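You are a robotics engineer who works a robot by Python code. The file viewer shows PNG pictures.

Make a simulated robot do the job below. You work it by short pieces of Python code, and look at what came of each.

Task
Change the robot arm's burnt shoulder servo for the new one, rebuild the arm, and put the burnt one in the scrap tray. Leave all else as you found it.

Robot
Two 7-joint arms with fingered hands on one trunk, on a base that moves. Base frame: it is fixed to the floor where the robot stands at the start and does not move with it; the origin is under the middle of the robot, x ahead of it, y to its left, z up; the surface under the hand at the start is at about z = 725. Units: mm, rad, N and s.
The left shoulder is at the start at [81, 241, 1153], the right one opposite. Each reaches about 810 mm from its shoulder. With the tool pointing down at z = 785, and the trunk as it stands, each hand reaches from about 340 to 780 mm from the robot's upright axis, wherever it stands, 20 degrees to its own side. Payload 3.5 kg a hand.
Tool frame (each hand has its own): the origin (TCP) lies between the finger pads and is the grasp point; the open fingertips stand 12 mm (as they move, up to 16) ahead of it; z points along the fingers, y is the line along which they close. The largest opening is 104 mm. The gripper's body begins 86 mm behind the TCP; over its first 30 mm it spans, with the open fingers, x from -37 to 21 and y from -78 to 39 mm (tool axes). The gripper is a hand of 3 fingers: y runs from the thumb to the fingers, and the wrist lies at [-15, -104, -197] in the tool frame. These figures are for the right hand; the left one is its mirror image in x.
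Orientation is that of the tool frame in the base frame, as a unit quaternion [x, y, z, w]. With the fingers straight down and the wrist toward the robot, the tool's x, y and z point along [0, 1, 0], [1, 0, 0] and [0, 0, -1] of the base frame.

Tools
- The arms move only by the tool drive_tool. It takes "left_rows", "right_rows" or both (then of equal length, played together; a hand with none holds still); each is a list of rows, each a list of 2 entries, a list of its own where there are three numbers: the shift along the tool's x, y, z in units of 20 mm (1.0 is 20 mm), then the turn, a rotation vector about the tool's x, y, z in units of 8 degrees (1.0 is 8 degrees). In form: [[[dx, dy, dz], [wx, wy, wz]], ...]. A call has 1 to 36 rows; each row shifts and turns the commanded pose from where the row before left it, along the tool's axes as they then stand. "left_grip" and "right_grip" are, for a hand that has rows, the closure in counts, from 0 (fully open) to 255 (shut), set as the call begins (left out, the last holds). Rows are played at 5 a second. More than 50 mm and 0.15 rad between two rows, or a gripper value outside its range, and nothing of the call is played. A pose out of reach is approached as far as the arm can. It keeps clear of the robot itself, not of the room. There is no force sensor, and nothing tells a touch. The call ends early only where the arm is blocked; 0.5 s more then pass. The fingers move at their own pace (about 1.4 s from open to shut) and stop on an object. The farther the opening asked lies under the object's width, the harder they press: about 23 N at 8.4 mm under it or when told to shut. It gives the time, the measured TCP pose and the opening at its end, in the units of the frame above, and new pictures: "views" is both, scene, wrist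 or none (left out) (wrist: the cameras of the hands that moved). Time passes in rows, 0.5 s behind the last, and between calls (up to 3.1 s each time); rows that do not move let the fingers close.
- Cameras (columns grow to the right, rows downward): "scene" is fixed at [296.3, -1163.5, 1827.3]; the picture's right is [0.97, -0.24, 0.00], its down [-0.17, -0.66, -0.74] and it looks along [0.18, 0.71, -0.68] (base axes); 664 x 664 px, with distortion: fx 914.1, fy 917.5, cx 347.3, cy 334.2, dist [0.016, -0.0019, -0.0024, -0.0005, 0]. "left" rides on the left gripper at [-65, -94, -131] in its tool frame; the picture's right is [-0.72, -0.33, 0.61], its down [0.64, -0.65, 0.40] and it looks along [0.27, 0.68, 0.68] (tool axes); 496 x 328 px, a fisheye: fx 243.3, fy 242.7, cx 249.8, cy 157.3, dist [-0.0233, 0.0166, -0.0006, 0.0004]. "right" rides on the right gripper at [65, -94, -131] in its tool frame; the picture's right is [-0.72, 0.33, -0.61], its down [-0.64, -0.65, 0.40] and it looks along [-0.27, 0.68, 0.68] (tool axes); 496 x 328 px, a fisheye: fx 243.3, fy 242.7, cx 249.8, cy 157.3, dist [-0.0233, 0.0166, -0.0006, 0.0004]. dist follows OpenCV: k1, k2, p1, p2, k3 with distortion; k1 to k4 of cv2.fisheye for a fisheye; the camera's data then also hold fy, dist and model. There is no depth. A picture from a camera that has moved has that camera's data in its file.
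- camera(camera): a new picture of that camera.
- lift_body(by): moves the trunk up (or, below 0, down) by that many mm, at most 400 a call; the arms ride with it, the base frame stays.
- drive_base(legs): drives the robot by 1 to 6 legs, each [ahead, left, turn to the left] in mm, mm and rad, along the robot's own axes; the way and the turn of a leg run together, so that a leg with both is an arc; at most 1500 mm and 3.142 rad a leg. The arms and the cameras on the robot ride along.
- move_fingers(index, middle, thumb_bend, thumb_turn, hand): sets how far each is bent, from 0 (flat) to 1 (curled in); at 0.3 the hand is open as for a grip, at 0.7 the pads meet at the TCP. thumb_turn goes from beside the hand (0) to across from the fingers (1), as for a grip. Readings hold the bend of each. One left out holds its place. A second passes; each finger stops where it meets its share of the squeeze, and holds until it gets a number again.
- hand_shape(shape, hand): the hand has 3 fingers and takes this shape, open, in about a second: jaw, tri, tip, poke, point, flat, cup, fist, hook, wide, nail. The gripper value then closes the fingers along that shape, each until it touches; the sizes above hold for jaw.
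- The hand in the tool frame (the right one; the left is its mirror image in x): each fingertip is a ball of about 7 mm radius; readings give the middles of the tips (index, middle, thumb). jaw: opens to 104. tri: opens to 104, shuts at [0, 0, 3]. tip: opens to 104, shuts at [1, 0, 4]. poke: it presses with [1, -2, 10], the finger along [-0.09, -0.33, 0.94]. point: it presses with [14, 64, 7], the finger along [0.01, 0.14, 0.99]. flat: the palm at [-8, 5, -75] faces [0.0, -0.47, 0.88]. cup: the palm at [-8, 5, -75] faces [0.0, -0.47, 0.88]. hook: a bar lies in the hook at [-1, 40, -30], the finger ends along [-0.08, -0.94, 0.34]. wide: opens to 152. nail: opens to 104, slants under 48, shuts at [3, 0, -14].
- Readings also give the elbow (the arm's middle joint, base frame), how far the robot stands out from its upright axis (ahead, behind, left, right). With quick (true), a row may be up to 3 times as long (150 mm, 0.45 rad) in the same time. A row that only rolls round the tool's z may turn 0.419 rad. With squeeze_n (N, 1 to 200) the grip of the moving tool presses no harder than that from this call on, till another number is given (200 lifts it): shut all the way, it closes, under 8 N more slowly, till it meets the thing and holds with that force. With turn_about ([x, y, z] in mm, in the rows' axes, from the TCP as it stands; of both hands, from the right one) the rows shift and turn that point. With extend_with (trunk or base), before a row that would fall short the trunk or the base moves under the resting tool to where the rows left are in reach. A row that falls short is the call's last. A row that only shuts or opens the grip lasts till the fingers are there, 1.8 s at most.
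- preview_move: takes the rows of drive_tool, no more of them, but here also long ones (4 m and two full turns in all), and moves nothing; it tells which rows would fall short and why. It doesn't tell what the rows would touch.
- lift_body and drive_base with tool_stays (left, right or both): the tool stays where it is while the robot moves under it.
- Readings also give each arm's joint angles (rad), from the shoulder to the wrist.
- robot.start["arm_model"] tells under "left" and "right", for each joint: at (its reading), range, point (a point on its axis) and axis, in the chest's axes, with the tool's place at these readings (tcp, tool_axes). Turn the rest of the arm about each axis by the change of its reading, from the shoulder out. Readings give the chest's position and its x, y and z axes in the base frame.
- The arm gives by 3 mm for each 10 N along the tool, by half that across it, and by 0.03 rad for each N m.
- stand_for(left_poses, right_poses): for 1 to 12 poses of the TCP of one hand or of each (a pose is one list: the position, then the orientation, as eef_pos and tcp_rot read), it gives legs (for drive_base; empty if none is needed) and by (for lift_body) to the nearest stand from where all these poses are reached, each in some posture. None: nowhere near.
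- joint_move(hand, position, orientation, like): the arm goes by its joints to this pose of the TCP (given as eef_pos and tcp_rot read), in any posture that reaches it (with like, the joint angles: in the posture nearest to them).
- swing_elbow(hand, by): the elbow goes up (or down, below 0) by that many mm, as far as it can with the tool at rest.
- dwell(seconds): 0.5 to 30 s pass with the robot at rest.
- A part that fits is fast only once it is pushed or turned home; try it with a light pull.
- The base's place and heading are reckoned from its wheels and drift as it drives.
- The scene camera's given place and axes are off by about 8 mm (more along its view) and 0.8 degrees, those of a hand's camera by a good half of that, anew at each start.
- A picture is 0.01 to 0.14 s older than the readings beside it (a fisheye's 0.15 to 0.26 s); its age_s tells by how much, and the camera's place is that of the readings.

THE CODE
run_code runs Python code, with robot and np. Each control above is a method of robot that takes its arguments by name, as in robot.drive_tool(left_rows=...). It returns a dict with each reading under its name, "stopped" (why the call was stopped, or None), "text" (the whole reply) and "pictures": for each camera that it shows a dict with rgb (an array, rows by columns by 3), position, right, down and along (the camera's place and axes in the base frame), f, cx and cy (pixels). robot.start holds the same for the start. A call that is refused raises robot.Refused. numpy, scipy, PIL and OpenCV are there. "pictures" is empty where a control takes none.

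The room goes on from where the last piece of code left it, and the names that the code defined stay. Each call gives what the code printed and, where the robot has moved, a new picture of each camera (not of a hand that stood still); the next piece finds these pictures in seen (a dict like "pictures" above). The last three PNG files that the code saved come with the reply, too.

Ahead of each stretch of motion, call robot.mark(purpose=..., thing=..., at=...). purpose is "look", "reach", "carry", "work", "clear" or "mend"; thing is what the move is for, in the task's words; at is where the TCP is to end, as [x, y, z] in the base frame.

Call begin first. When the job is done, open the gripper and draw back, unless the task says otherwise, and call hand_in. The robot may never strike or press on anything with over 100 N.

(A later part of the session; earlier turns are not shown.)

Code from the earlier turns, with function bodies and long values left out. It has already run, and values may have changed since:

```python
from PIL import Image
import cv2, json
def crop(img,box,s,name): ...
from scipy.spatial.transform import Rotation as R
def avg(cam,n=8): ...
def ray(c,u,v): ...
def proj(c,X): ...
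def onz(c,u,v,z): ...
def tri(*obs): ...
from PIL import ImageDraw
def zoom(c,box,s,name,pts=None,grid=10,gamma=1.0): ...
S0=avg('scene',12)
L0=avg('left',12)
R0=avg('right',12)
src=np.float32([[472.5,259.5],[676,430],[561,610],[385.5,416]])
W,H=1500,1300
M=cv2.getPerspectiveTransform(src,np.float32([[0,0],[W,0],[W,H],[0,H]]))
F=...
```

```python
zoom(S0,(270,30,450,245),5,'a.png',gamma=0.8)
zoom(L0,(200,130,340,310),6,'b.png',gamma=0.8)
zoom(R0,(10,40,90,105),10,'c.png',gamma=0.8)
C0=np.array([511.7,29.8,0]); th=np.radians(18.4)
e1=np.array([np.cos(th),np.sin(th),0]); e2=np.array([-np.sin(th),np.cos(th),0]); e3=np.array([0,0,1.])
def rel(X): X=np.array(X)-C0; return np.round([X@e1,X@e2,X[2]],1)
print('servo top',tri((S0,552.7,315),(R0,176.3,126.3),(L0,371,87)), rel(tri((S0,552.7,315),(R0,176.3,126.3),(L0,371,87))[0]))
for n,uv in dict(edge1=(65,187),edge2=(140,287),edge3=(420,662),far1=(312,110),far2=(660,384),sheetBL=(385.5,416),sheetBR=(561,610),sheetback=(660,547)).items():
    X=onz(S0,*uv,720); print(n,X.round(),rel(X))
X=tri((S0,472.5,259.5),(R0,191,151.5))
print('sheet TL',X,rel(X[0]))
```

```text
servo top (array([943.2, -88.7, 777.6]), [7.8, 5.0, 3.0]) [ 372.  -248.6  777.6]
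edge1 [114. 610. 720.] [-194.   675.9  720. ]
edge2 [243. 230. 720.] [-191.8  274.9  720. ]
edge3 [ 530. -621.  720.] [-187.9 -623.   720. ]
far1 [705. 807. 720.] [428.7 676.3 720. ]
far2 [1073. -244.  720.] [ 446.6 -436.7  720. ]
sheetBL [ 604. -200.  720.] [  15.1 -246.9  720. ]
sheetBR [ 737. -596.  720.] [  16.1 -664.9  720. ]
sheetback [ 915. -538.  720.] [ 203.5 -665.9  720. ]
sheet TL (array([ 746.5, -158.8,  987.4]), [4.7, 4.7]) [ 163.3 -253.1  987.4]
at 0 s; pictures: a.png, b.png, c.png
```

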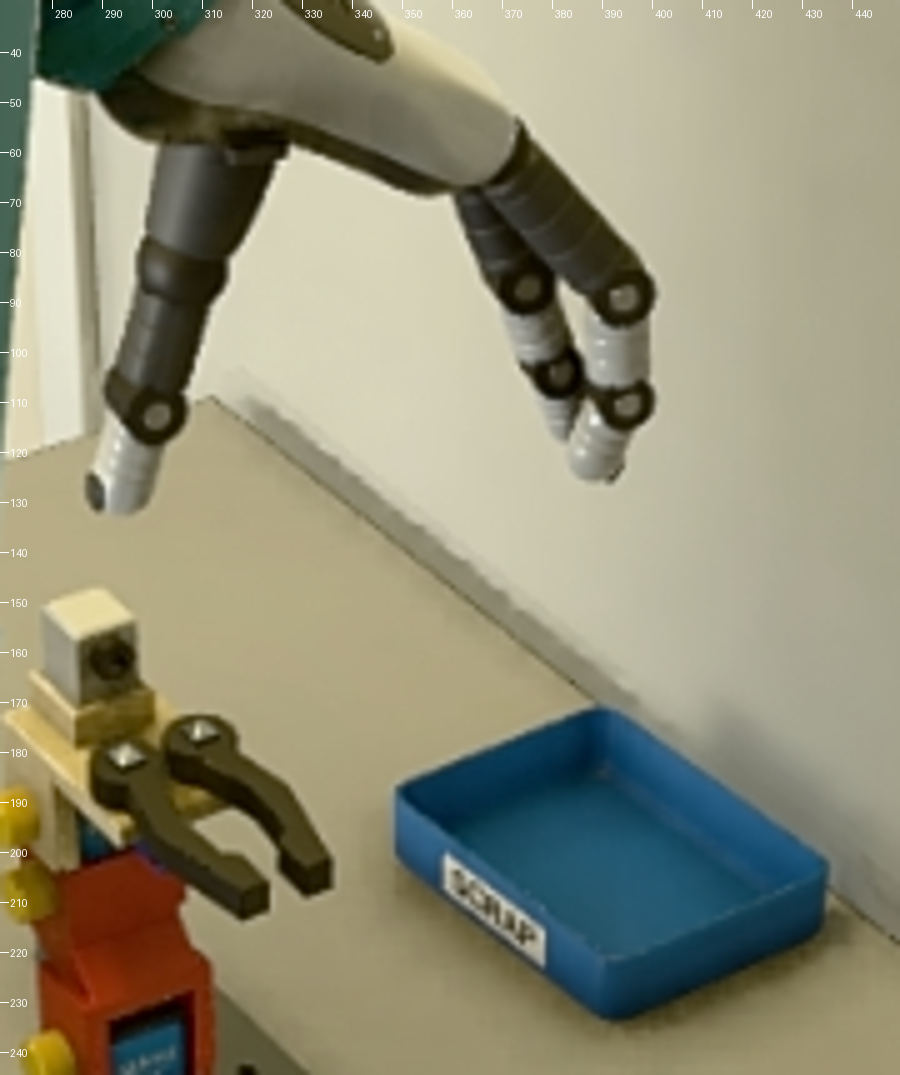

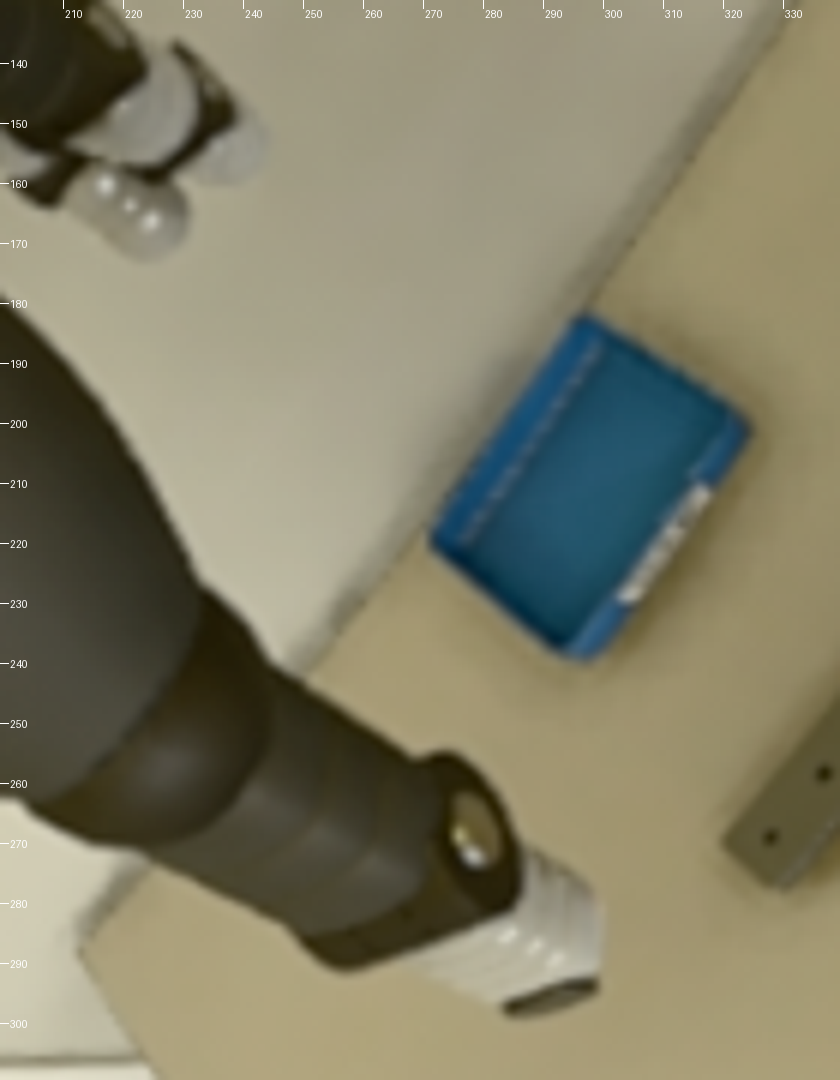

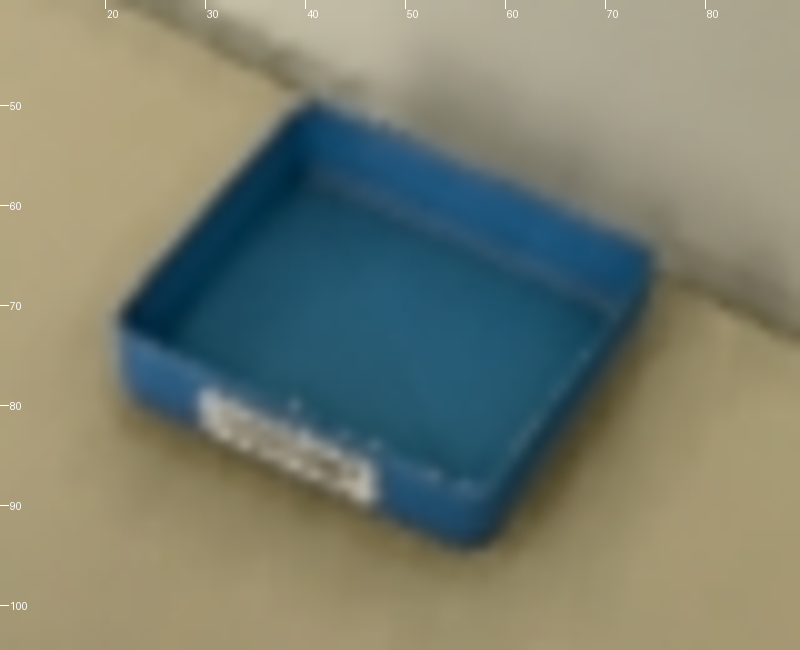

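```python
from scipy.optimize import least_squares
S0['name']='scene';L0['name']='left';R0['name']='right'
CAL={'scene':np.zeros(6),'left':np.zeros(6),'right':np.zeros(6)}
def cc(c,cal=None):
    d=(cal or CAL)[c['name']]
    B=np.c_[c['right'],c['down'],c['along']]
    U,_,Vt=np.linalg.svd(B);B=U@Vt
    B2=B@R.from_rotvec(d[3:]).as_matrix()
    o=dict(c);o['position']=np.array(c['position'])+B@d[:3];o['right'],o['down'],o['along']=B2.T
    return o
F['servo']=[(S0,552.7,315),(R0,176.3,126.3),(L0,371,87)]
F['t_nl']=[(S0,349,188.5),(R0,21.5,71.3),(L0,293,238)]
F['t_nr']=[(S0,391.3,221),(R0,57,88.3),(L0,320.5,199.5)]
F['t_fr']=[(S0,435,203),(R0,74.5,64.7),(L0,296.7,182)]
F['t_fl']=[(S0,389.5,171),(R0,40.7,49.5),(L0,271.3,219)]
F['corner']=[(S0,312,109),(L0,212.5,287.3)]
F['sheetBL']=[(S0,385.5,416),(R0,141.8,237.3),(L0,467.7,134.3)]
F['sheetTL']=[(S0,472.3,259.5),(R0,191,151.5)]
F['sheetfoot']=[(R0,157.3,177.3),(L0,416.3,110.5)]
F.pop('p6',None);F.pop('p2',None)
s=robot.start
def tool(r,h): return np.array(r[h+'_eef_pos'],float),R.from_quat(r[h+'_tcp_rot']).as_matrix()
pL,RL=tool(s,'left')
tips=[pL+RL@np.array(t) for t in s['left_fingertips']]
print(proj(S0,tips),proj(L0,tips))
known=[(S0,tips[2],(293.5,127.5),2.0),(S0,tips[1],(388.7,120.7),2.0)]
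def BA():
    names=list(F)
    X0=np.array([tri(*F[k])[0] for k in names])
    def res(x):
        cal={'scene':x[:6],'left':x[6:12],'right':x[12:18]}
        X=dict(zip(names,x[18:].reshape(-1,3)));r=[];cache={}
        def g(c):
            if id(c) not in cache: cache[id(c)]=cc(c,cal)
            return cache[id(c)]
        for k in names:
            for c,u,v in F[k]: r+=list((proj(g(c),X[k])[0]-[u,v])/0.4)
        for c,Xk,uv,sg in known: r+=list((proj(g(c),Xk)[0]-uv)/sg)
        r+=list(x[:3]/[5,5,8])+list(x[3:6]/0.009)
        for o in (6,12): r+=list(x[o:o+3]/3)+list(x[o+3:o+6]/0.006)
        for grp in (['A','B','C'],['nutR','nutL'],['g1','g2'],['h1','h2','h3','h4','h5'],['t_nl','t_nr','t_fr','t_fl'],['corner','sheetBL','sheetfoot']):
            z=np.array([X[k][2] for k in grp]); r+=list((z-z.mean())/(0.5 if grp[0]!='corner' else 2))
        r+=list(((X['nutR']+X['nutL'])/2-(X['A']+X['C'])/2)[:2]/1.5)
        return np.array(r)
    sol=least_squares(res,np.r_[np.zeros(18),X0.ravel()],loss='soft_l1',x_scale='jac')
    x=sol.x
    CAL.update({'scene':x[:6],'left':x[6:12],'right':x[12:18]})
    print('rms',np.sqrt(np.mean(sol.fun**2)))
    return dict(zip(names,x[18:].reshape(-1,3)))
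X=BA()
np.set_printoptions(suppress=True,precision=3,linewidth=150)
print(CAL)
for k in X: print(k,X[k].round(1),rel(X[k]))
```

```text
[[302.13064292 -36.99873019]
 [300.48374606 -40.85418269]
 [225.23930637 -31.90508692]] [[239.08509334 149.31883026]
 [225.43371298 161.4321291 ]
 [289.42250607 279.41605383]]
rms 8.533204091984173
{'scene': array([-18.167, -12.951,  -3.688,   0.012,  -0.001,  -0.003]), 'left': array([ -2.614,  -0.006, -25.738,  -0.011,  -0.004,  -0.006]), 'right': array([ -1.04 ,  -0.017, -24.074,   0.003,  -0.006,  -0.003])}
A [371.4 113.6 775.6] [-106.6  123.8  775.6]
B [ 447.3 -105.9  775.5] [-104.  -108.5  775.5]
C [612.5 -49.2 775.3] [  70.8 -106.8  775.3]
nutR [512.4 -28.  845.3] [-17.5 -55.1 845.3]
nutL [470.1  92.6 845.4] [-19.6  72.8 845.4]
g1 [ 488.3   -1.2 1098.8] [ -32.   -22.  1098.8]
g2 [ 512.3    6.9 1098.8] [  -6.7  -21.9 1098.8]
camtop [ 486.5   42.5 1121.8] [ -19.9   20.  1121.8]
h1 [601.5 182.9 784.5] [133.6 116.9 784.5]
h2 [589.4 219.7 784.6] [133.7 155.7 784.6]
h3 [576.8 256.4 784.7] [133.3 194.5 784.7]
h4 [563.7 293.7 784.6] [132.7 234.  784.6]
h5 [551.  330.3 784.6] [132.1 272.8 784.6]
servo [915.3 -78.1 812. ] [ 348.9 -229.8  812. ]
t_nl [677.1 415.5 795.5] [278.7 313.8 795.5]
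t_nr [729.5 281.5 795.5] [286.1 170.1 795.5]
t_fr [832.8 319.8 795.7] [396.2 173.8 795.7]
t_fl [777.  456.2 795.8] [386.4 320.9 795.8]
corner [686.3 819.1 764.6] [414.8 693.9 764.6]
sheetBL [ 584.6 -193.7  763.7] [  -1.3 -235.1  763.7]
sheetTL [ 723.8 -146.7 1016.7] [ 145.5 -234.4 1016.7]
sheetfoot [ 759.8 -133.8  764.7] [ 183.8 -233.6  764.7]
at 0 s; pictures: none, as the robot has not moved
```

```python
pR,RR=tool(s,'right')
tipsR=[pR+RR@np.array(t) for t in s['right_fingertips']]
print(proj(S0,tipsR),proj(R0,tipsR))
known=[(S0,tipsR[2],(293.5,127.5),1.5),(S0,tipsR[1],(388.7,120.7),1.5)]
X=BA()
print(CAL)
for k in X: print(k,X[k].round(1),rel(X[k]))
zoom(S0,(270,70,420,150),7,'a.png',pts=proj(cc(S0),tipsR))
zoom(R0,(180,100,340,300),6,'b.png',pts=proj(cc(R0),tipsR))
zoom(L0,(180,120,340,310),6,'c.png',pts=proj(cc(L0),tips))
```

```text
[[385.941 109.158]
 [389.998 116.194]
 [294.421 122.323]] [[259.907 148.598]
 [273.726 161.372]
 [209.441 278.388]]
rms 0.4733110646170111
{'scene': array([-2.26 ,  5.345, -7.844,  0.009,  0.003, -0.001]), 'left': array([ 1.652, -3.155,  0.833, -0.004,  0.004, -0.008]), 'right': array([-2.7  , -0.596,  2.515, -0.001, -0.001, -0.003])}
A [390.1 109.  745.9] [-90.4 113.5 745.9]
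B [ 466.  -114.3  746. ] [ -88.9 -122.3  746. ]
C [634.1 -57.5 745.7] [  88.6 -121.4  745.7]
nutR [532.6 -35.  816.2] [ -0.6 -68.1 816.2]
nutL [490.2  87.8 816.1] [ -2.2  61.8 816.1]
g1 [ 508.3   -6.2 1073.1] [ -14.6  -33.1 1073.1]
g2 [ 532.8    1.9 1073. ] [  11.2  -33.1 1073. ]
camtop [ 506.7   38.6 1096. ] [  -1.9    9.9 1096. ]
h1 [624.2 178.7 753.7] [153.7 105.7 753.7]
h2 [612.  216.1 753.8] [154.  145.1 753.8]
h3 [599.3 253.4 753.8] [153.7 184.5 753.8]
h4 [586.2 291.3 753.7] [153.2 224.6 753.7]
h5 [573.4 328.5 753.7] [152.8 263.9 753.7]
servo [941.1 -88.3 783.3] [ 370.2 -247.6  783.3]
t_nl [701.9 414.2 764.5] [301.8 304.7 764.5]
t_nr [754.5 278.2 764.5] [308.8 159.1 764.5]
t_fr [859.6 316.4 764.7] [420.6 162.2 764.7]
t_fl [803.4 454.9 764.8] [411.  311.3 764.8]
corner [711.8 818.1 734.9] [438.7 684.8 734.9]
sheetBL [ 604.9 -204.4  734.9] [  14.5 -251.6  734.9]
sheetTL [ 746.5 -156.2  991.1] [ 164.1 -250.6  991.1]
sheetfoot [ 783.4 -144.5  735.6] [ 202.8 -251.2  735.6]
at 0 s; pictures: a.png, b.png, c.png
```

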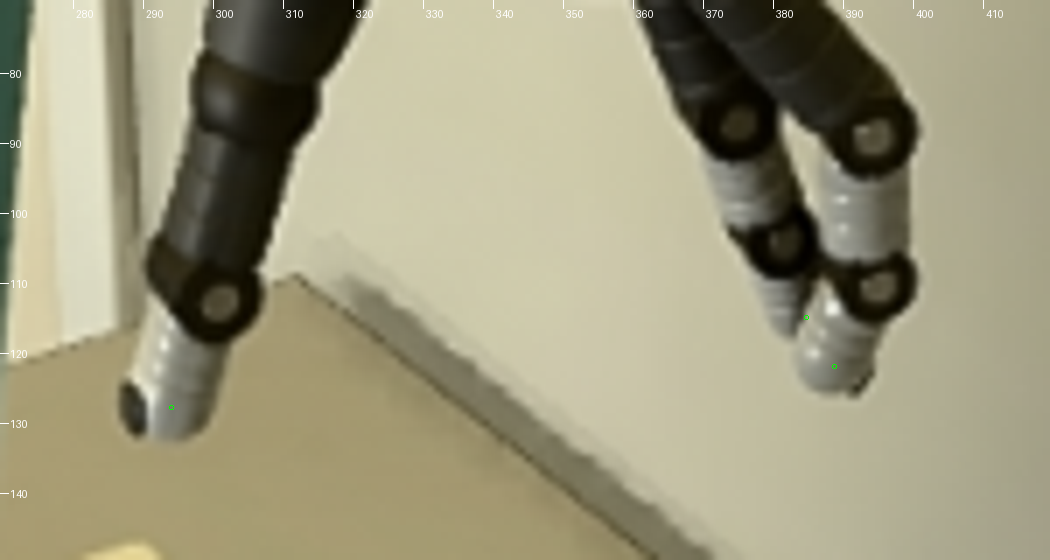

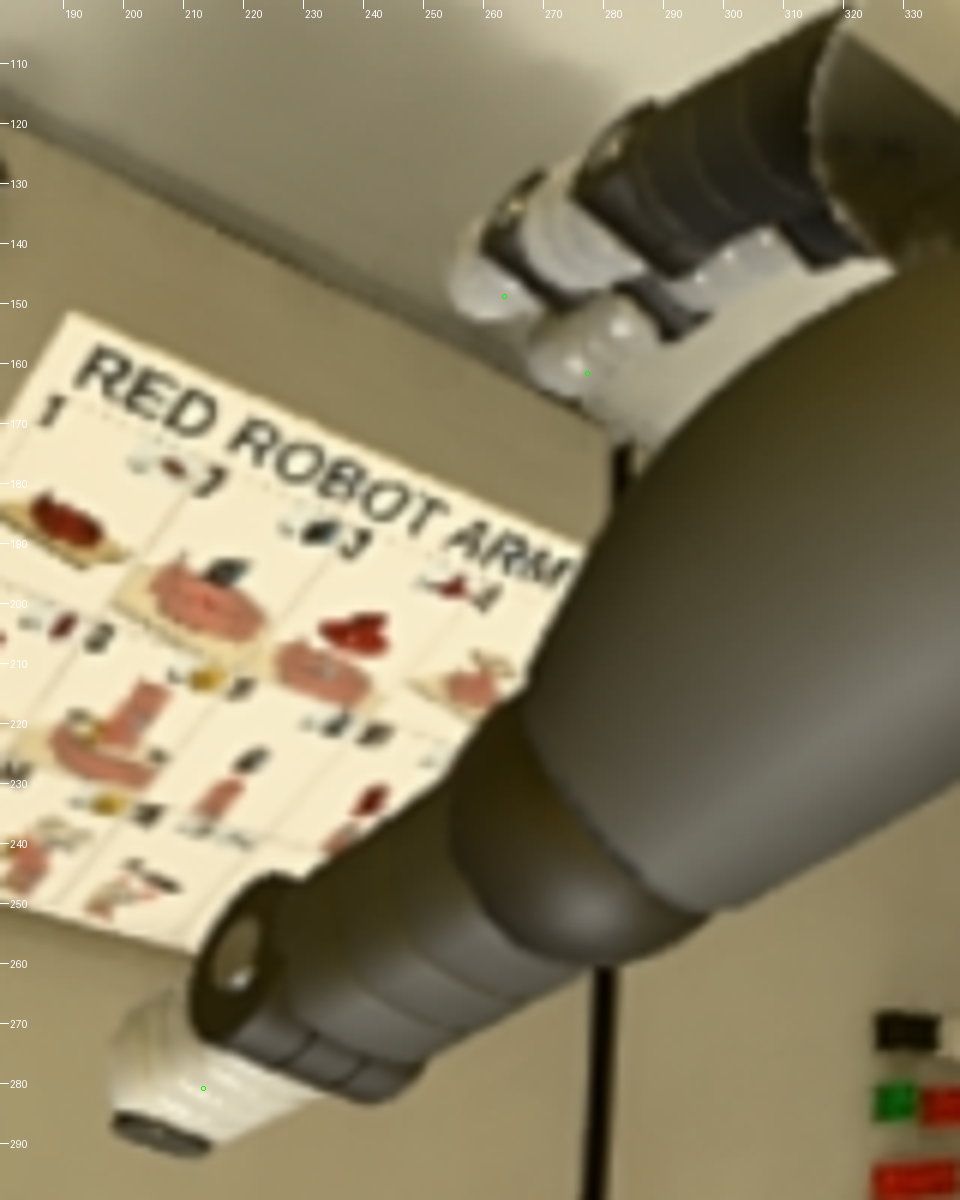

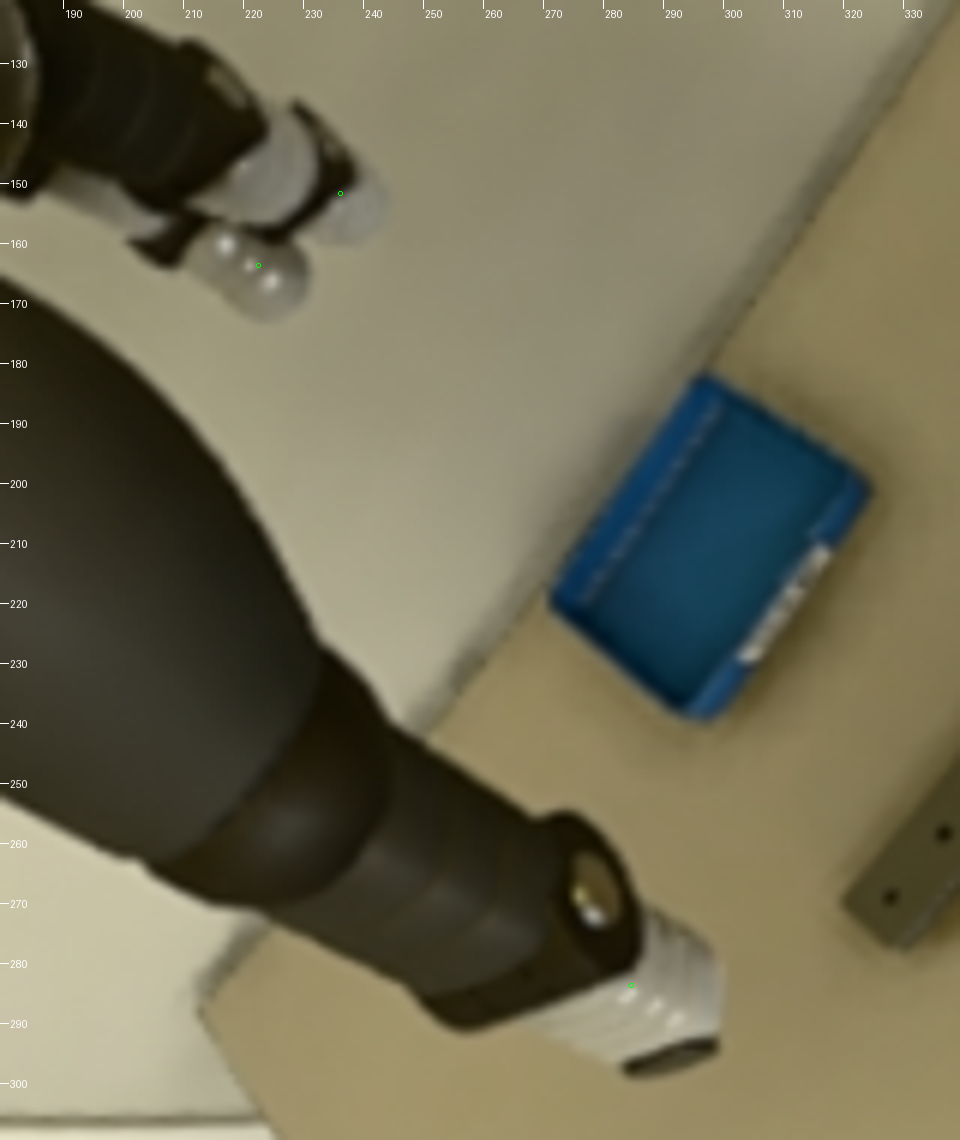

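```python
known=[(S0,tipsR[2],(293.5,127.0),1.5),(S0,tipsR[1],(388.3,119.5),1.5),
(R0,tipsR[0],(261,146.5),1.5),(R0,tipsR[1],(274.5,159.5),1.5),(R0,tipsR[2],(208,277),2.5),
(L0,tips[0],(238,153),1.5),(L0,tips[1],(224,165.5),1.5),(L0,tips[2],(290,283),2.5)]
def BA(extra=None):
    names=list(F)
    X0=np.array([tri(*F[k])[0] for k in names])
    def res(x):
        cal={'scene':x[:6],'left':x[6:12],'right':x[12:18]}
        X=dict(zip(names,x[18:].reshape(-1,3)));r=[];cache={}
        def g(c):
            if id(c) not in cache: cache[id(c)]=cc(c,cal)
            return cache[id(c)]
        for k in names:
            for c,u,v in F[k]: r+=list((proj(g(c),X[k])[0]-[u,v])/0.4)
        for c,Xk,uv,sg in known: r+=list((proj(g(c),Xk)[0]-uv)/sg)
        r+=list(x[:3]/[5,5,8])+list(x[3:6]/0.009)
        for o in (6,12): r+=list(x[o:o+3]/3)+list(x[o+3:o+6]/0.006)
        for grp in (['A','B','C'],['nutR','nutL'],['g1','g2'],['h1','h2','h3','h4','h5'],['t_nl','t_nr','t_fr','t_fl'],['corner','sheetBL','sheetfoot']):
            z=np.array([X[k][2] for k in grp]); r+=list((z-z.mean())/(0.5 if grp[0]!='corner' else 2))
        r+=list(((X['nutR']+X['nutL'])/2-(X['A']+X['C'])/2)[:2]/1.5)
        r+=[(X['corner'][2]-725)/3]
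        if extra: r+=extra(X,g)
        return np.array(r)
    sol=least_squares(res,np.r_[np.zeros(18),X0.ravel()],loss='soft_l1',x_scale='jac')
    x=sol.x
    CAL.update({'scene':x[:6],'left':x[6:12],'right':x[12:18]})
    print('rms',np.sqrt(np.mean(sol.fun**2)))
    return dict(zip(names,x[18:].reshape(-1,3)))
X=BA();print(CAL)
C0=(X['nutR']+X['nutL'])/2;C0[2]=0
d=X['A']-X['B'];th=np.arctan2(-d[0],d[1]);print(C0,np.degrees(th))
d=X['nutL']-X['nutR'];print(np.degrees(np.arctan2(-d[0],d[1])))
d=X['g2']-X['g1'];print(np.degrees(np.arctan2(d[1],d[0])))
e1=np.array([np.cos(th),np.sin(th),0]); e2=np.array([-np.sin(th),np.cos(th),0])
for k in X: print(k,X[k].round(1),rel(X[k]))
def W(a,b,z): return C0+a*e1+b*e2+z*e3
def onpl(c,u,v,n,val):
    o,d=ray(cc(c),u,v); t=(val-(o-C0)@n)/(d@n); return o+t*d
for n,uv in dict(p1=(282.7,303),p2=(279.7,290.3),p3=(279.7,256.3),p4=(276.8,242.3),p5=(272.7,209),p6=(269.5,193.8)).items():
    print(n,rel(onpl(S0,*uv,e2,0)))
for n,uv in dict(forkTL=(290,280),forkBL=(290.5,298.7),forkBR=(313.5,290.5),sockBL=(292,312),sockBR=(313,304.5),winTL=(293.7,282),winTR=(309.5,276),midL=(290.5,251.5),midR=(311,244)).items():
    print(n,rel(onpl(S0,*uv,e2,-17)))
```

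```text
rms 0.5246543726353518
{'scene': array([ -4.186,   9.47 , -23.527,   0.008,   0.005,   0.002]), 'left': array([-0.038, -4.006, -0.423, -0.004,  0.005, -0.005]), 'right': array([-0.317,  0.744,  1.778, -0.004, -0.001, -0.001])}
[511.281  25.78    0.   ] 18.60409096571466
18.908197413710106
18.23262324349015
A [388.7 109.8 739.8] [-89.3 118.7 739.8]
B [ 464.9 -116.3  739.9] [ -89.3 -119.9  739.9]
C [635.1 -59.4 739.6] [  90.1 -120.2  739.6]
nutR [532.6 -36.4 811. ] [  0.3 -65.7 811. ]
nutL [490.   87.9 810.9] [ -0.3  65.7 810.9]
g1 [ 508.3   -7.4 1071.1] [ -13.4  -30.5 1071.1]
g2 [ 533.1    0.8 1071.1] [  12.7  -30.7 1071.1]
camtop [ 506.9   37.8 1094.4] [  -0.3   12.8 1094.4]
h1 [625.8 179.6 747.4] [157.7 109.3 747.4]
h2 [613.7 217.5 747.5] [158.2 149.1 747.5]
h3 [600.9 255.3 747.5] [158.2 189.  747.5]
h4 [587.7 293.8 747.4] [158.  229.6 747.4]
h5 [574.9 331.5 747.4] [157.8 269.4 747.4]
servo [945.7 -91.4 777. ] [ 374.4 -249.7  777. ]
t_nl [705.3 418.1 758. ] [309.1 309.9 758. ]
t_nr [758.2 280.2 757.9] [315.2 162.3 757.9]
t_fr [864.6 318.4 758.1] [428.2 164.6 758.1]
t_fl [808.3 458.9 758.2] [419.6 315.7 758.2]
corner [717.1 828.8 726.6] [451.3 695.4 726.6]
sheetBL [ 605.2 -207.7  728.2] [  14.5 -251.2  728.2]
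sheetTL [ 748.7 -159.7  987.8] [ 165.9 -251.5  987.8]
sheetfoot [ 786.2 -147.9  728.2] [ 205.2 -252.3  728.2]
p1 [-30.8   0.  813.7]
p2 [-35.1   0.  843.9]
p3 [-31.1   0.  914.7]
p4 [-34.9   0.  944.8]
p5 [ -38.5    0.  1011.1]
p6 [ -42.4    0.  1040.8]
forkTL [-23.3 -17.  872.7]
forkBL [-24.2 -17.  832.3]
forkBR [ 21.8 -17.  829.9]
sockBL [-22.7 -17.  801.7]
sockBR [ 19.9 -17.  799.1]
winTL [-16.4 -17.  865.4]
winTR [ 14.8 -17.  864.8]
midL [-19.6 -17.  930.6]
midR [ 19.7 -17.  930. ]
at 0 s; pictures: none, as the robot has not moved
```

```python
from scipy.spatial.transform import Slerp
from scipy.interpolate import PchipInterpolator, CubicSpline
AM=robot.start['arm_model']
ST=dict(robot.start)
def chest(r): return np.array(r['chest position'],float),np.array(r['chest axes'],float).T
def fk(h,q,ch):
    m=AM[h];Rm=np.eye(3);t=np.zeros(3);pts=[];axs=[]
    for i in range(7):
        a=np.array(m['axis'][i]);a=a/np.linalg.norm(a);p=np.array(m['point'][i])
        pts.append(Rm@p+t);axs.append(Rm@a)
        Q=R.from_rotvec(a*(q[i]-m['at'][i])).as_matrix()
        t=t+Rm@(p-Q@p);Rm=Rm@Q
    P=Rm@np.array(m['tcp'])+t;A=Rm@np.array(m['tool_axes']).T
    c,Cm=ch
    return c+Cm@P,Cm@A,np.array(pts)@Cm.T+c,np.array(axs)@Cm.T
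def ik(h,q,p,Rt,ch,n=60):
    q=np.array(q,float);rg=np.array(AM[h]['range'])
    for _ in range(n):
        P,A,pts,ax=fk(h,q,ch)
        e=np.r_[(p-P)/300,R.from_matrix(Rt@A.T).as_rotvec()]
        if np.linalg.norm(e)<1e-4: break
        J=np.r_[np.cross(ax,P-pts).T/300,ax.T]
        dq=J.T@np.linalg.solve(J@J.T+1e-3*np.eye(6),e)
        dq*=min(1,0.2/np.abs(dq).max());q=np.clip(q+dq,rg[:,0],rg[:,1])
    return q,np.linalg.norm(e)
print(fk('right',s['right_joint angles'],chest(s))[:3])
def Rzy(z,y):
    z=np.array(z,float);z/=np.linalg.norm(z);y=np.array(y,float);y=y-z*(y@z);y/=np.linalg.norm(y);return np.c_[np.cross(y,z),y,z]
def rows_of(p0,R0_,poses):
    rows=[];p=p0;A=R0_
    for P,B in poses:
        rows.append([list(map(float,A.T@(P-p)/20)),list(map(float,R.from_matrix(A.T@B).as_rotvec()/np.radians(8)))]);p,A=P,B
    return rows
def standT(a,b,hd):
    # transform that takes world poses at the stand (a,b,hd rel. to model) into poses for the robot where it stands now
    x,y,t0=ST['robot x, y, heading'];o=W(a,b,0);Q=R.from_euler('z',t0-(th+np.radians(hd))).as_matrix()
    return lambda P,B:(Q@(P-o)+[x,y,0],Q@B)
def prev(h,poses,T=None):
    if T: poses=[T(*x) for x in poses]
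    r=robot.preview_move(**{h+'_rows':rows_of(*tool(ST,h),poses)});return r['text']
Rpin=Rzy(e1,-e2);Rdown=Rzy(-e3,e1)
for st in [(-500,340,0),(-520,300,-10),(-560,300,0)]:
    T=standT(*st)
    print(st,prev('right',[(W(-100,60,950),Rzy(e1-e3,e1-e2)),(W(-90,0,844),Rpin),(W(-30,0,844),Rpin),(W(-30,0,814),Rpin),(W(-90,0,814),Rpin),(W(0,190,880),Rzy(e1-e3,e1-e2)),(W(158,189,760),Rdown)],T))
```

```text
(array([ 535.455, -184.843, 1265.241]), array([[ 0.003,  1.   , -0.002],
       [ 1.   , -0.002, -0.   ],
       [-0.   , -0.002, -1.   ]]), array([[  80.506, -172.6  , 1152.782],
       [  80.506, -239.6  , 1152.782],
       [ 156.137, -282.681, 1177.712],
       [ 337.285, -363.075, 1255.879],
       [ 383.241, -321.473, 1325.966],
       [ 431.262, -199.697, 1462.634],
       [ 464.287, -199.772, 1418.689]]))
(-500, 340, 0) right hand would fall short: row 1, 2, 3, 4, 5, 6 (row 1: joint 4 at its end (1 is at the shoulder); short by 172.0 mm and 0.593 rad; another posture of the arm reaches the last pose; with extend_with the robot looks for a place from which the rows are in reach)
right fingertips at the last pose, as now bent (base frame): [[717.0, -147.0, 757.0], [717.0, -164.0, 756.0], [600.0, -153.0, 757.0]]
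(-520, 300, -10) right hand would fall short: row 1, 2, 3, 4, 5 (row 1: joint 4 at its end (1 is at the shoulder); short by 109.0 mm and 0.367 rad; another posture of the arm reaches the last pose; with extend_with the robot looks for a place from which the rows are in reach)
right fingertips at the last pose, as now bent (base frame): [[744.0, 22.0, 756.0], [748.0, 5.0, 755.0], [630.0, -4.0, 757.0]]
(-560, 300, 0) right hand would fall short: row 1, 2, 3, 4, 5 (row 1: joint 4 at its end (1 is at the shoulder); short by 116.0 mm and 0.419 rad; another posture of the arm reaches the last pose; with extend_with the robot looks for a place from which the rows are in reach)
right fingertips at the last pose, as now bent (base frame): [[777.0, -107.0, 757.0], [778.0, -124.0, 756.0], [660.0, -113.0, 758.0]]
at 0 s; pictures: scene
```

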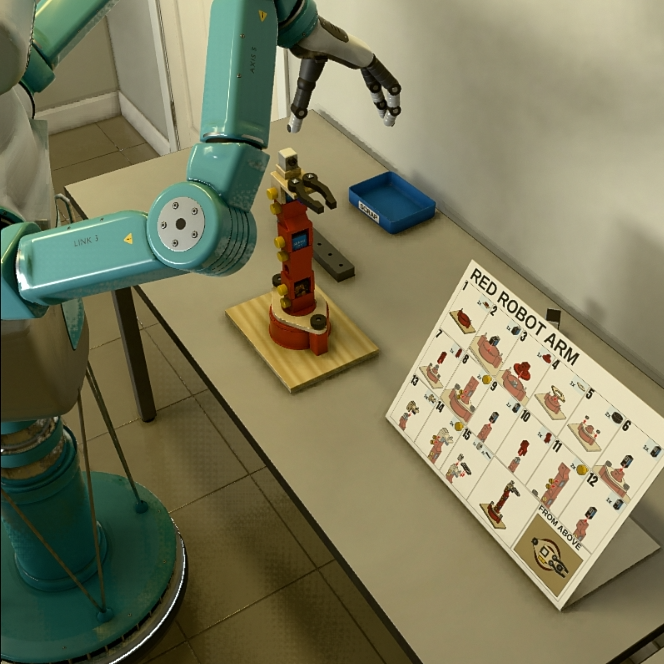

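```python
def chest_at(a,b,hd,dz=0):
    c,Cm=chest(s);Q=R.from_euler('z',th+np.radians(hd)).as_matrix()
    return W(a,b,0)+Q@(c+[0,0,dz]),Q@Cm
def interp(p0,A0,wps,step=20,astep=0.1):
    out=[]
    for P,B in wps:
        w=R.from_matrix(A0.T@B).as_rotvec();n=int(max(1,np.ceil(np.linalg.norm(P-p0)/step),np.ceil(np.linalg.norm(w)/astep)))
        for i in range(1,n+1): out.append((p0+(P-p0)*i/n,A0@R.from_rotvec(w*i/n).as_matrix()))
        p0,A0=P,B
    return out
def follow(h,q,ch,wps,verbose=True):
    p0,A0=fk(h,q,ch)[:2]
    for P,B in wps:
        worst=0
        for pp,BB in interp(p0,A0,[(P,B)]):
            q,e=ik(h,q,pp,BB,ch,20);worst=max(worst,e)
        p0,A0=P,B
        pts=fk(h,q,ch)[2]
        if verbose: print(rel(P),'err %.3f'%worst,np.round(q,2),'elbow',rel(pts[3]).round(),'w6',rel(pts[5]).round())
    return q
def allsol(h,P,B,ch,n=60):
    rg=np.array(AM[h]['range']);rng=np.random.default_rng(0);out=[]
    for i in range(n):
        q,e=ik(h,rng.uniform(rg[:,0],rg[:,1])*0.8,P,B,ch,80)
        if e<1e-3: out.append(q)
    return out
ch=chest_at(-560,300,0)
for q in sorted(allsol('right',W(-30,0,830),Rpin,ch,40),key=lambda q:q[6]):
    pts=fk('right',q,ch)[2];print(np.round(q,2),rel(pts[3]).round(),rel(pts[5]).round())
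for st in [(-560,300,0),(-600,300,0)]:
    print(st)
    follow('right',s['right_joint angles'],chest_at(*st),[(W(-60,100,1050),Rzy(0.4*e1-e3,e1-0.3*e2)),(W(-90,20,880),Rzy(e1-0.3*e3,-e2+0.3*e1)),(W(-90,0,844),Rpin),(W(-30,0,814),Rpin),(W(-90,0,814),Rpin),(W(0,170,850),Rzy(e1-e3,e1-e2)),(W(158,189,760),Rdown)])
```

```text
[ 0.01 -0.32  0.16  1.71 -2.01 -0.46 -2.96] [-499.  150.  864.] [-227.  104.  815.]
[ 0.01 -0.33  0.17  1.71 -2.03 -0.45 -2.95] [-498.  153.  865.] [-227.  104.  815.]
[ 0.03 -0.4   0.25  1.71 -2.19 -0.38 -2.85] [-493.  172.  871.] [-227.  104.  815.]
[ 0.68  0.7  -1.39  1.71 -0.83 -1.75 -2.76] [-354. -112.  938.] [-227.  104.  815.]
[ 0.91  0.71 -1.7   1.71 -0.64 -1.87 -2.62] [-315. -113.  967.] [-227.  104.  815.]
[ 0.93  0.7  -1.74  1.71 -0.62 -1.88 -2.6 ] [-312. -113.  970.] [-227.  104.  815.]
[ 0.1   0.31 -0.47  1.71  1.79  1.14  0.07] [-474.  -20.  861.] [-227.  104.  815.]
[ 0.   -0.31  0.15  1.71  1.15  0.47  0.17] [-499.  147.  863.] [-227.  104.  815.]
[ 1.04  0.68 -1.89  1.71  2.63  1.94  0.63] [-293. -108.  984.] [-227.  104.  815.]
(-560, 300, 0)
[ -60.  100. 1050.] err 0.000 [ 1.5   0.84 -1.12  2.42  0.59 -1.89  1.55] elbow [-263. -147. 1111.] w6 [-230.  118. 1194.]
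[-90.  20. 880.] err 0.058 [ 0.59  0.81 -1.27  2.2  -0.74 -1.93  3.  ] elbow [-379. -139.  948.] w6 [-286.  123.  914.]
[-90.   0. 844.] err 0.174 [-0.12  0.28 -0.39  1.93 -1.45 -1.1   3.  ] elbow [-539.  -14.  865.] w6 [-288.  104.  829.]
[-30.  -0. 814.] err 0.250 [ 0.03  0.1  -0.25  1.65 -1.57 -0.9   3.  ] elbow [-494.   36.  851.] w6 [-228.  104.  799.]
[-90.   0. 814.] err 0.287 [-0.14  0.18 -0.31  1.81 -1.58 -0.99  3.  ] elbow [-546.   14.  861.] w6 [-288.  103.  799.]
[  0. 170. 850.] err 0.109 [ 0.23 -0.21 -0.45  1.8  -1.17 -1.17  1.63] elbow [-436.  135.  862.] w6 [-191.  246.  938.]
[158. 189. 760.] err 0.000 [ 1.2  -0.12 -0.39  0.43  0.05 -0.82  0.37] elbow [-211.  108. 1021.] w6 [ 54. 174. 957.]
(-600, 300, 0)
[ -60.  100. 1050.] err 0.000 [ 1.5   0.81 -1.13  2.27  0.56 -1.79  1.48] elbow [-297. -140. 1110.] w6 [-230.  118. 1194.]
[-90.  20. 880.] err 0.002 [ 0.66  0.77 -1.24  2.1  -0.66 -1.85  3.  ] elbow [-400. -130.  950.] w6 [-286.  123.  914.]
[-90.   0. 844.] err 0.143 [-0.    0.24 -0.37  1.82 -1.41 -1.05  3.  ] elbow [-545.   -2.  857.] w6 [-288.  104.  829.]
[-30.  -0. 814.] err 0.253 [ 0.16  0.07 -0.23  1.52 -1.57 -0.87  3.  ] elbow [-496.   45.  851.] w6 [-228.  104.  799.]
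[-90.   0. 814.] err 0.258 [-0.03  0.12 -0.26  1.71 -1.57 -0.93  3.  ] elbow [-552.   30.  853.] w6 [-288.  104.  799.]
[  0. 170. 850.] err 0.079 [ 0.35 -0.25 -0.38  1.66 -1.16 -1.11  1.63] elbow [-443.  144.  872.] w6 [-191.  246.  938.]
[158. 189. 760.] err 0.107 [ 1.32 -0.16 -0.28  0.17 -0.01 -0.68  0.33] elbow [-237.  117. 1058.] w6 [ 21. 167. 963.]
at 0 s; pictures: none, as the robot has not moved
```

```python
def RpinL(deg): a=np.radians(deg); return Rzy(np.cos(a)*e1-np.sin(a)*e3,-e2)
PITCH=42
Rp=RpinL(PITCH)
Qrail=R.from_rotvec(e3*np.radians(90)).as_matrix()@R.from_rotvec(e2*np.radians(90)).as_matrix()
Rr=Qrail@Rp
print(Qrail@e1, Rr.T@np.c_[e1,e2,e3])
ch=chest(s)
wl=[(W(-40,170,1120),Rzy(0.3*e1-e3,e1-e2)),(W(-85,10,900),Rp),(W(-30,0,844),Rp),(W(-30,0,814),Rp),(W(-75,0,820),Rp),(W(-40,130,860),Rzy(-e3,e1-e2)),(W(158,189,800),Rr),(W(158,189,755),Rr),(W(158,269,755),Rr),(W(0,0,900),Rzy(-e3,-e2)),(W(0,0,850),Rzy(-e3,-e2)),(W(340,238,790),Rzy(-e3+0.4*e1,e1))]
follow('left',s['left_joint angles'],ch,wl)
print(prev('left',wl))
Rg=Rzy(e2,e1)
wr=[(W(-70,-190,1130),Rzy(e2-e3,e1)),(W(-10,-90,970),Rg),(W(0,0,970),Rg),(W(0,0,1030),Rg),(W(-100,-200,1040),Rg)]
follow('right',s['right_joint angles'],ch,wr)
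print(prev('right',wr))
def pq(P,B): return list(map(float,P))+list(map(float,R.from_matrix(B).as_quat()))
yv=np.cos(np.radians(-34))*e1+np.sin(np.radians(-34))*e2
print(robot.stand_for(left_poses=[pq(W(374,-250,770),Rzy(-e3,yv))])['text'])
print(robot.stand_for(right_poses=[pq(W(374,-250,770),Rzy(-e3,yv))])['text'])
```

```text
[-0.  0. -1.] [[ 0.     0.743 -0.669]
 [ 1.    -0.     0.   ]
 [-0.    -0.669 -0.743]]
[ -40.  170. 1120.] err 0.000 [ 1.74  0.93 -0.9   2.47  1.27 -1.68  0.87] elbow [ -79.  496. 1170.] w6 [-156.  256. 1291.]
[-85.  10. 900.] err 0.102 [ 1.44  0.38 -1.78  2.35  0.15 -1.52  0.5 ] elbow [ -50.  335. 1062.] w6 [-222.  114. 1043.]
[-30.  -0. 844.] err 0.000 [ 1.39  0.44 -1.84  2.11  0.05 -1.24  0.5 ] elbow [ -55.  354. 1048.] w6 [-166.  104.  987.]
[-30.  -0. 814.] err 0.000 [ 1.34  0.42 -1.87  2.04 -0.03 -1.2   0.53] elbow [ -62.  353. 1032.] w6 [-166.  104.  957.]
[-75.   0. 820.] err 0.000 [ 1.3   0.37 -1.88  2.14 -0.06 -1.37  0.54] elbow [ -68.  338. 1019.] w6 [-212.  104.  963.]
[-40. 130. 860.] err 0.000 [ 1.26  0.92 -1.41  2.32  0.67 -1.22  1.  ] elbow [ -94.  494. 1061.] w6 [-103.  215. 1057.]
[158. 189. 800.] err 0.000 [ 0.96  0.99 -1.19  1.58  0.76 -0.38  1.44] elbow [-131.  522. 1027.] w6 [ 54. 332. 936.]
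[158. 189. 755.] err 0.000 [ 0.9   0.92 -1.21  1.45  0.72 -0.28  1.43] elbow [-132.  507. 1006.] w6 [ 54. 332. 892.]
[158. 269. 755.] err 0.000 [ 1.14  1.09 -1.63  1.42  1.05 -0.02  1.29] elbow [-131.  540. 1058.] w6 [ 54. 412. 892.]
[  0.   0. 900.] err 0.125 [ 2.3   0.15 -2.57  1.68  0.19  0.24  1.82] elbow [ -76.  286. 1291.] w6 [  11.   97. 1103.]
[  0.   0. 850.] err 0.038 [ 2.15  0.17 -2.57  1.63  0.08  0.17  1.84] elbow [ -58.  284. 1249.] w6 [  15.  104. 1048.]
[340. 238. 790.] err 0.059 [ 1.61  0.38 -2.45  0.75  0.53 -0.42  2.02] elbow [ -42.  342. 1094.] w6 [170. 253. 934.]
left hand would fall short: row 2, 3 (row 2: joint 4 at its end (1 is at the shoulder); short by 247.0 mm and 0.838 rad; another posture of the arm reaches the last pose; with extend_with the robot looks for a place from which the rows are in reach)
left fingertips at the last pose, as now bent (base frame): [[811.0, 372.0, 809.0], [807.0, 388.0, 808.0], [706.0, 343.0, 766.0]]
[ -70. -190. 1130.] err 0.000 [ 1.23  0.85 -0.44  1.81  1.68 -1.41  0.73] elbow [-379. -383. 1072.] w6 [-174. -340. 1259.]
[-10. -90. 970.] err 0.000 [ 0.62  0.41 -0.35  1.52  1.93 -0.97  0.3 ] elbow [-390. -267.  912.] w6 [-114. -287.  955.]
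[  0.   0. 970.] err 0.000 [ 0.62  0.3  -0.5   1.61  1.75 -0.78  0.41] elbow [-376. -235.  900.] w6 [-104. -197.  955.]
[   0.    0. 1030.] err 0.000 [ 0.71  0.36 -0.52  1.73  1.66 -0.76  0.66] elbow [-361. -255.  919.] w6 [-104. -197. 1015.]
[-100. -200. 1040.] err 0.000 [ 0.48  0.72 -0.06  1.71  2.15 -1.13  0.41] elbow [-464. -331.  944.] w6 [-204. -397. 1025.]
every row is in reach
right fingertips at the last pose, as now bent (base frame): [[534.0, -175.0, 1046.0], [535.0, -174.0, 1028.0], [424.0, -213.0, 1039.0]]
legs: [[300.0, -225.0, 0.0]]
by: -100.0
legs: [[225.0, 0.0, 0.0], [0.0, 0.0, 0.524]]
by: -100.0
at 0 s; pictures: scene
```

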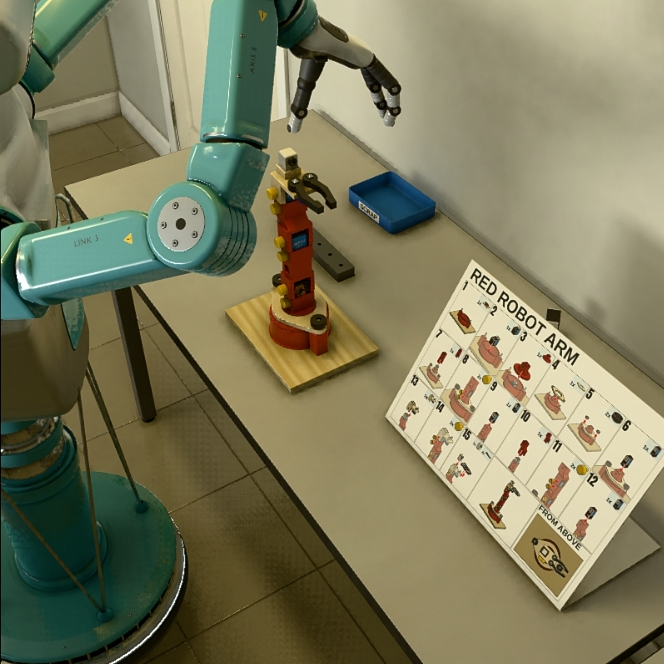

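```python
from scipy.spatial.transform import RotationSpline
CMD={h:tool(ST,h) for h in ('left','right')}
def upd(r):
    global ST
    ST={**ST,**{k:v for k,v in r.items() if k!='pictures'}}
    return r
def path(p0,A0,wps,n=None,v=30,w=0.1,ease=True):
    Ps=np.array([p0]+[x[0] for x in wps]);Rs=R.from_matrix(np.array([A0]+[x[1] for x in wps]))
    seg=[max(np.linalg.norm(Ps[i+1]-Ps[i])/v,(Rs[i].inv()*Rs[i+1]).magnitude()/w,1e-3) for i in range(len(wps))]
    t=np.r_[0,np.cumsum(seg)]
    if len(wps)==1:
        fp=lambda u:Ps[0]+(Ps[1]-Ps[0])*u/t[-1];fr=Slerp(t,Rs)
    else:
        fp=PchipInterpolator(t,Ps)
        rv=np.array([(Rs[0].inv()*r_).as_rotvec() for r_ in Rs]);g=PchipInterpolator(t,rv);fr=lambda u:Rs[0]*R.from_rotvec(g(u))
    if n is None: n=int(max(1,np.ceil(t[-1]*(1.3 if ease else 1))))
    u=np.arange(1,n+1)/n
    if ease and n>2:
        uu=np.linspace(0,1,400);sp=np.minimum(1,np.minimum(uu/0.2+0.15,(1-uu)/0.25+0.1));cs=np.r_[0,np.cumsum((sp[1:]+sp[:-1])/2)];u=np.interp(u,uu,cs/cs[-1])
    return [(np.array(fp(min(x*t[-1],t[-1]))),fr(min(x*t[-1],t[-1])).as_matrix()) for x in u]
def show(h):
    p,A=tool(ST,h);pc,Ac=CMD[h]
    print(h,'rel',rel(p),'meas-cmd',np.round([(p-pc)@e1,(p-pc)@e2,(p-pc)@e3],1),'rot',np.round(np.degrees(np.c_[e1,e2,e3].T@R.from_matrix(A@Ac.T).as_rotvec()),2),'w',ST[h+'_gripper_width'],'tips',ST[h+'_fingertips'],'q',ST[h+'_joint angles'],'elb',rel(ST[h+'_elbow']).round())
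def play(left=None,right=None,**kw):
    n=max(len(x) for x in (left,right) if x is not None)
    for h,ps in (('left',left),('right',right)):
        if ps is not None:
            ps=list(ps)+[ps[-1]]*(n-len(ps));kw[h+'_rows']=rows_of(*CMD[h],ps)
    r=upd(robot.drive_tool(**kw))
    for h,ps in (('left',left),('right',right)):
        if ps is not None:
            CMD[h]=tool(r,h) if r['stopped'] else ps[-1]
    print('t',r['t'],'stopped',r['stopped'],'chest',r.get('chest position'))
    for h,ps in (('left',left),('right',right)):
        if ps is not None: show(h)
    return r
def pv(h,ps):
    print(robot.preview_move(**{h+'_rows':rows_of(*CMD[h],ps)})['text'])
def mark(p,t,at): robot.mark(purpose=p,thing=t,at=[float(x) for x in at])
mark('reach','upper shoulder pin',W(-75,0,885))
r=upd(robot.hand_shape(shape='tip',hand='left'));print(r['text'])
wl=[(W(30,175,1050),Rzy(0.05*e1-e3,e1-0.7*e2)),(W(-45,105,915),Rzy(0.45*e1-e3,0.4*e1-e2)),(W(-75,0,885),Rp)]
pl=path(*CMD['left'],wl);print(len(pl));pv('left',pl)
wr=[(W(-40,-190,1150),Rzy(0.7*e2-e3,e1)),(W(-25,-160,1000),Rzy(e2-0.25*e3,e1)),(W(-10,-120,965),Rg)]
pr=path(*CMD['right'],wr,n=len(pl));pv('right',pr)
for a,b in zip(pl,pr): print(rel(a[0]),rel(b[0]))
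```

```text
t: 0.9
left_eef_pos: [517.6, 231.4, 1297.4]
left_tcp_rot: [0.707, 0.707, 0.0, 0.0]
left_gripper_width: 103.0
left_shape: tip
left_bend: [0.31, 0.9, 0.3, 0.97]
left_fingertips: [[-0.5, 58.1, 2.9], [9.3, -2.9, -42.5], [0.1, -59.0, 1.7]]
left_joint angles: [2.18, 0.602, -0.972, 1.422, 1.307, -2.011, 0.71]
left_elbow: [310.4, 395.5, 1278.3]
right_eef_pos: [536.4, -184.9, 1265.7]
right_tcp_rot: [0.707, 0.707, 0.0, -0.001]
right_gripper_width: 103.7
right_shape: jaw
right_bend: [0.3, 0.3, 0.3, 0.97]
right_fingertips: [[6.4, 58.2, 3.3], [-11.1, 58.4, 3.5], [0.2, -59.2, 2.0]]
right_joint angles: [2.061, 0.496, -0.915, 1.466, 1.199, -2.011, 0.792]
right_elbow: [334.1, -360.0, 1256.8]
trunk travel left (down, up): [-250.0, 504.0]
robot x, y, heading: [0.4, 0.2, -0.002]
stands out: [612.0, 240.0, 469.0, 442.0]
chest position: [60.8, 0.9, 1156.2]
chest axes: [[0.9853, 0.0, -0.1709], [0.0, 1.0, 0.0], [0.1709, 0.0, 0.9853]]
28
every row is in reach
left fingertips at the last pose, as now bent (base frame): [[460.0, -53.0, 882.0], [416.0, -4.0, 920.0], [423.0, 58.0, 884.0]]
every row is in reach
right fingertips at the last pose, as now bent (base frame): [[595.0, -71.0, 971.0], [595.0, -69.0, 954.0], [484.0, -109.0, 965.0]]
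[  71.   192.9 1289.8] [ -43.5 -207.3 1263.2]
[  70.   193.1 1276.7] [ -43.6 -206.8 1258.7]
[  68.4  193.  1258.3] [ -43.6 -206.  1252.2]
[  65.9  192.7 1234.9] [ -43.6 -204.8 1243.7]
[  62.4  191.6 1207.1] [ -43.5 -203.3 1232.9]
[  58.3  190.  1178.9] [ -43.2 -201.6 1221.3]
[  53.7  187.9 1151.8] [ -42.8 -199.7 1209.4]
[  48.7  185.3 1126. ] [ -42.4 -197.8 1197.2]
[  43.3  182.5 1101.4] [ -41.8 -195.8 1184.7]
[  37.7  179.3 1078.2] [ -41.2 -193.7 1172. ]
[  31.8  176.  1056.3] [ -40.5 -191.5 1159. ]
[  25.1  172.2 1035.4] [ -39.8 -189.3 1145.7]
[  16.1  167.  1014.4] [ -38.9 -187.2 1131.5]
[  5.4 160.2 993.7] [ -37.9 -185.1 1116.3]
[ -6.2 152.1 974. ] [ -36.7 -182.9 1100.6]
[-17.7 142.6 955.9] [ -35.4 -180.6 1084.4]
[-28.4 132.  939.8] [ -33.9 -178.1 1068.3]
[-37.5 120.2 926.5] [ -32.3 -175.2 1052.4]
[-44.1 107.4 916.4] [ -30.6 -171.9 1037. ]
[-48.9  93.4 908.8] [ -28.7 -168.1 1022.4]
[-54.   77.9 901.7] [ -26.6 -163.7 1008.9]
[-59.2  61.1 895.4] [ -24.3 -158.4  996.9]
[-63.9  45.2 890.7] [ -21.2 -150.4  987.1]
[-67.7  31.1 887.7] [ -17.9 -141.4  979.5]
[-70.7  19.3 886.1] [ -14.9 -133.2  973.7]
[-72.8  10.  885.3] [ -12.5 -126.8  969.4]
[-74.2   3.6 885. ] [ -10.9 -122.4  966.5]
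[-75.   0. 885.] [ -10. -120.  965.]
at 1 s; pictures: scene
```

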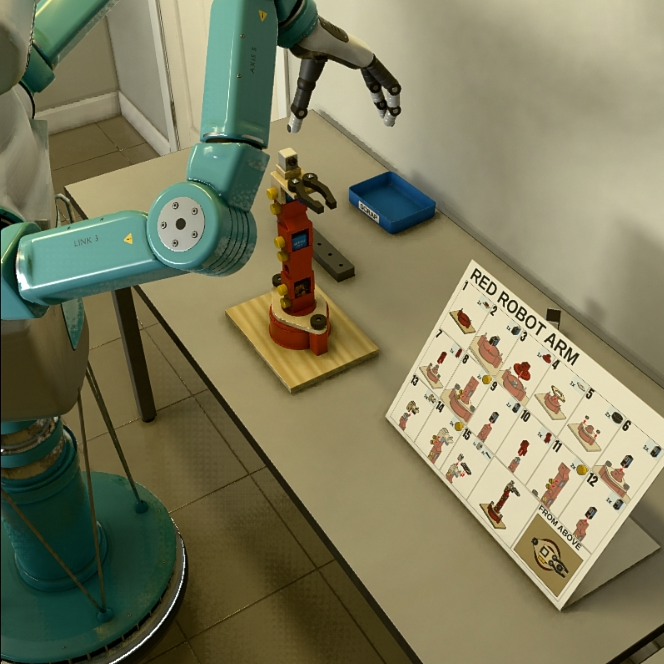

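```python
mark('reach','upper shoulder pin',pl[-1][0])
r=play(left=pl,right=pr,left_grip=140)
def snap(cam,n=6):
    c=avg(cam,n);c['name']=cam
    if cam!='scene': c['tool']=tool(ST,cam);c['tips']=np.array(ST[cam+'_fingertips'])
    return c
L1=snap('left');R1=snap('right');S1=snap('scene')
zoom(L1,(0,0,496,328),3,'a.png',grid=20,gamma=0.8)
zoom(R1,(0,0,496,328),3,'b.png',grid=20,gamma=0.8)
```

```text
t 6.9 stopped None chest [60.9, -0.3, 1155.9]
left rel [-76.    0.2 884.7] meas-cmd [-1.   0.2 -0.3] rot [-0.11  0.19  0.11] w 46.9 tips [[0.6, 30.7, 4.2], [9.0, -3.1, -46.6], [-0.1, -31.3, 2.3]] q [1.4, 0.379, -1.772, 2.276, 0.112, -1.466, 0.473] elb [ -56.  336. 1050.]
right rel [ -10.3 -120.3  964.5] meas-cmd [-0.3 -0.3 -0.5] rot [-0.33 -0.24 -0.12] w 103.7 tips [[6.4, 58.2, 3.3], [-11.1, 58.4, 3.5], [0.2, -59.2, 2.0]] q [0.677, 0.524, -0.445, 1.436, 2.117, -0.946, 0.176] elb [-393. -296.  932.]
at 7 s; pictures: scene, right, left, a.png, b.png
```

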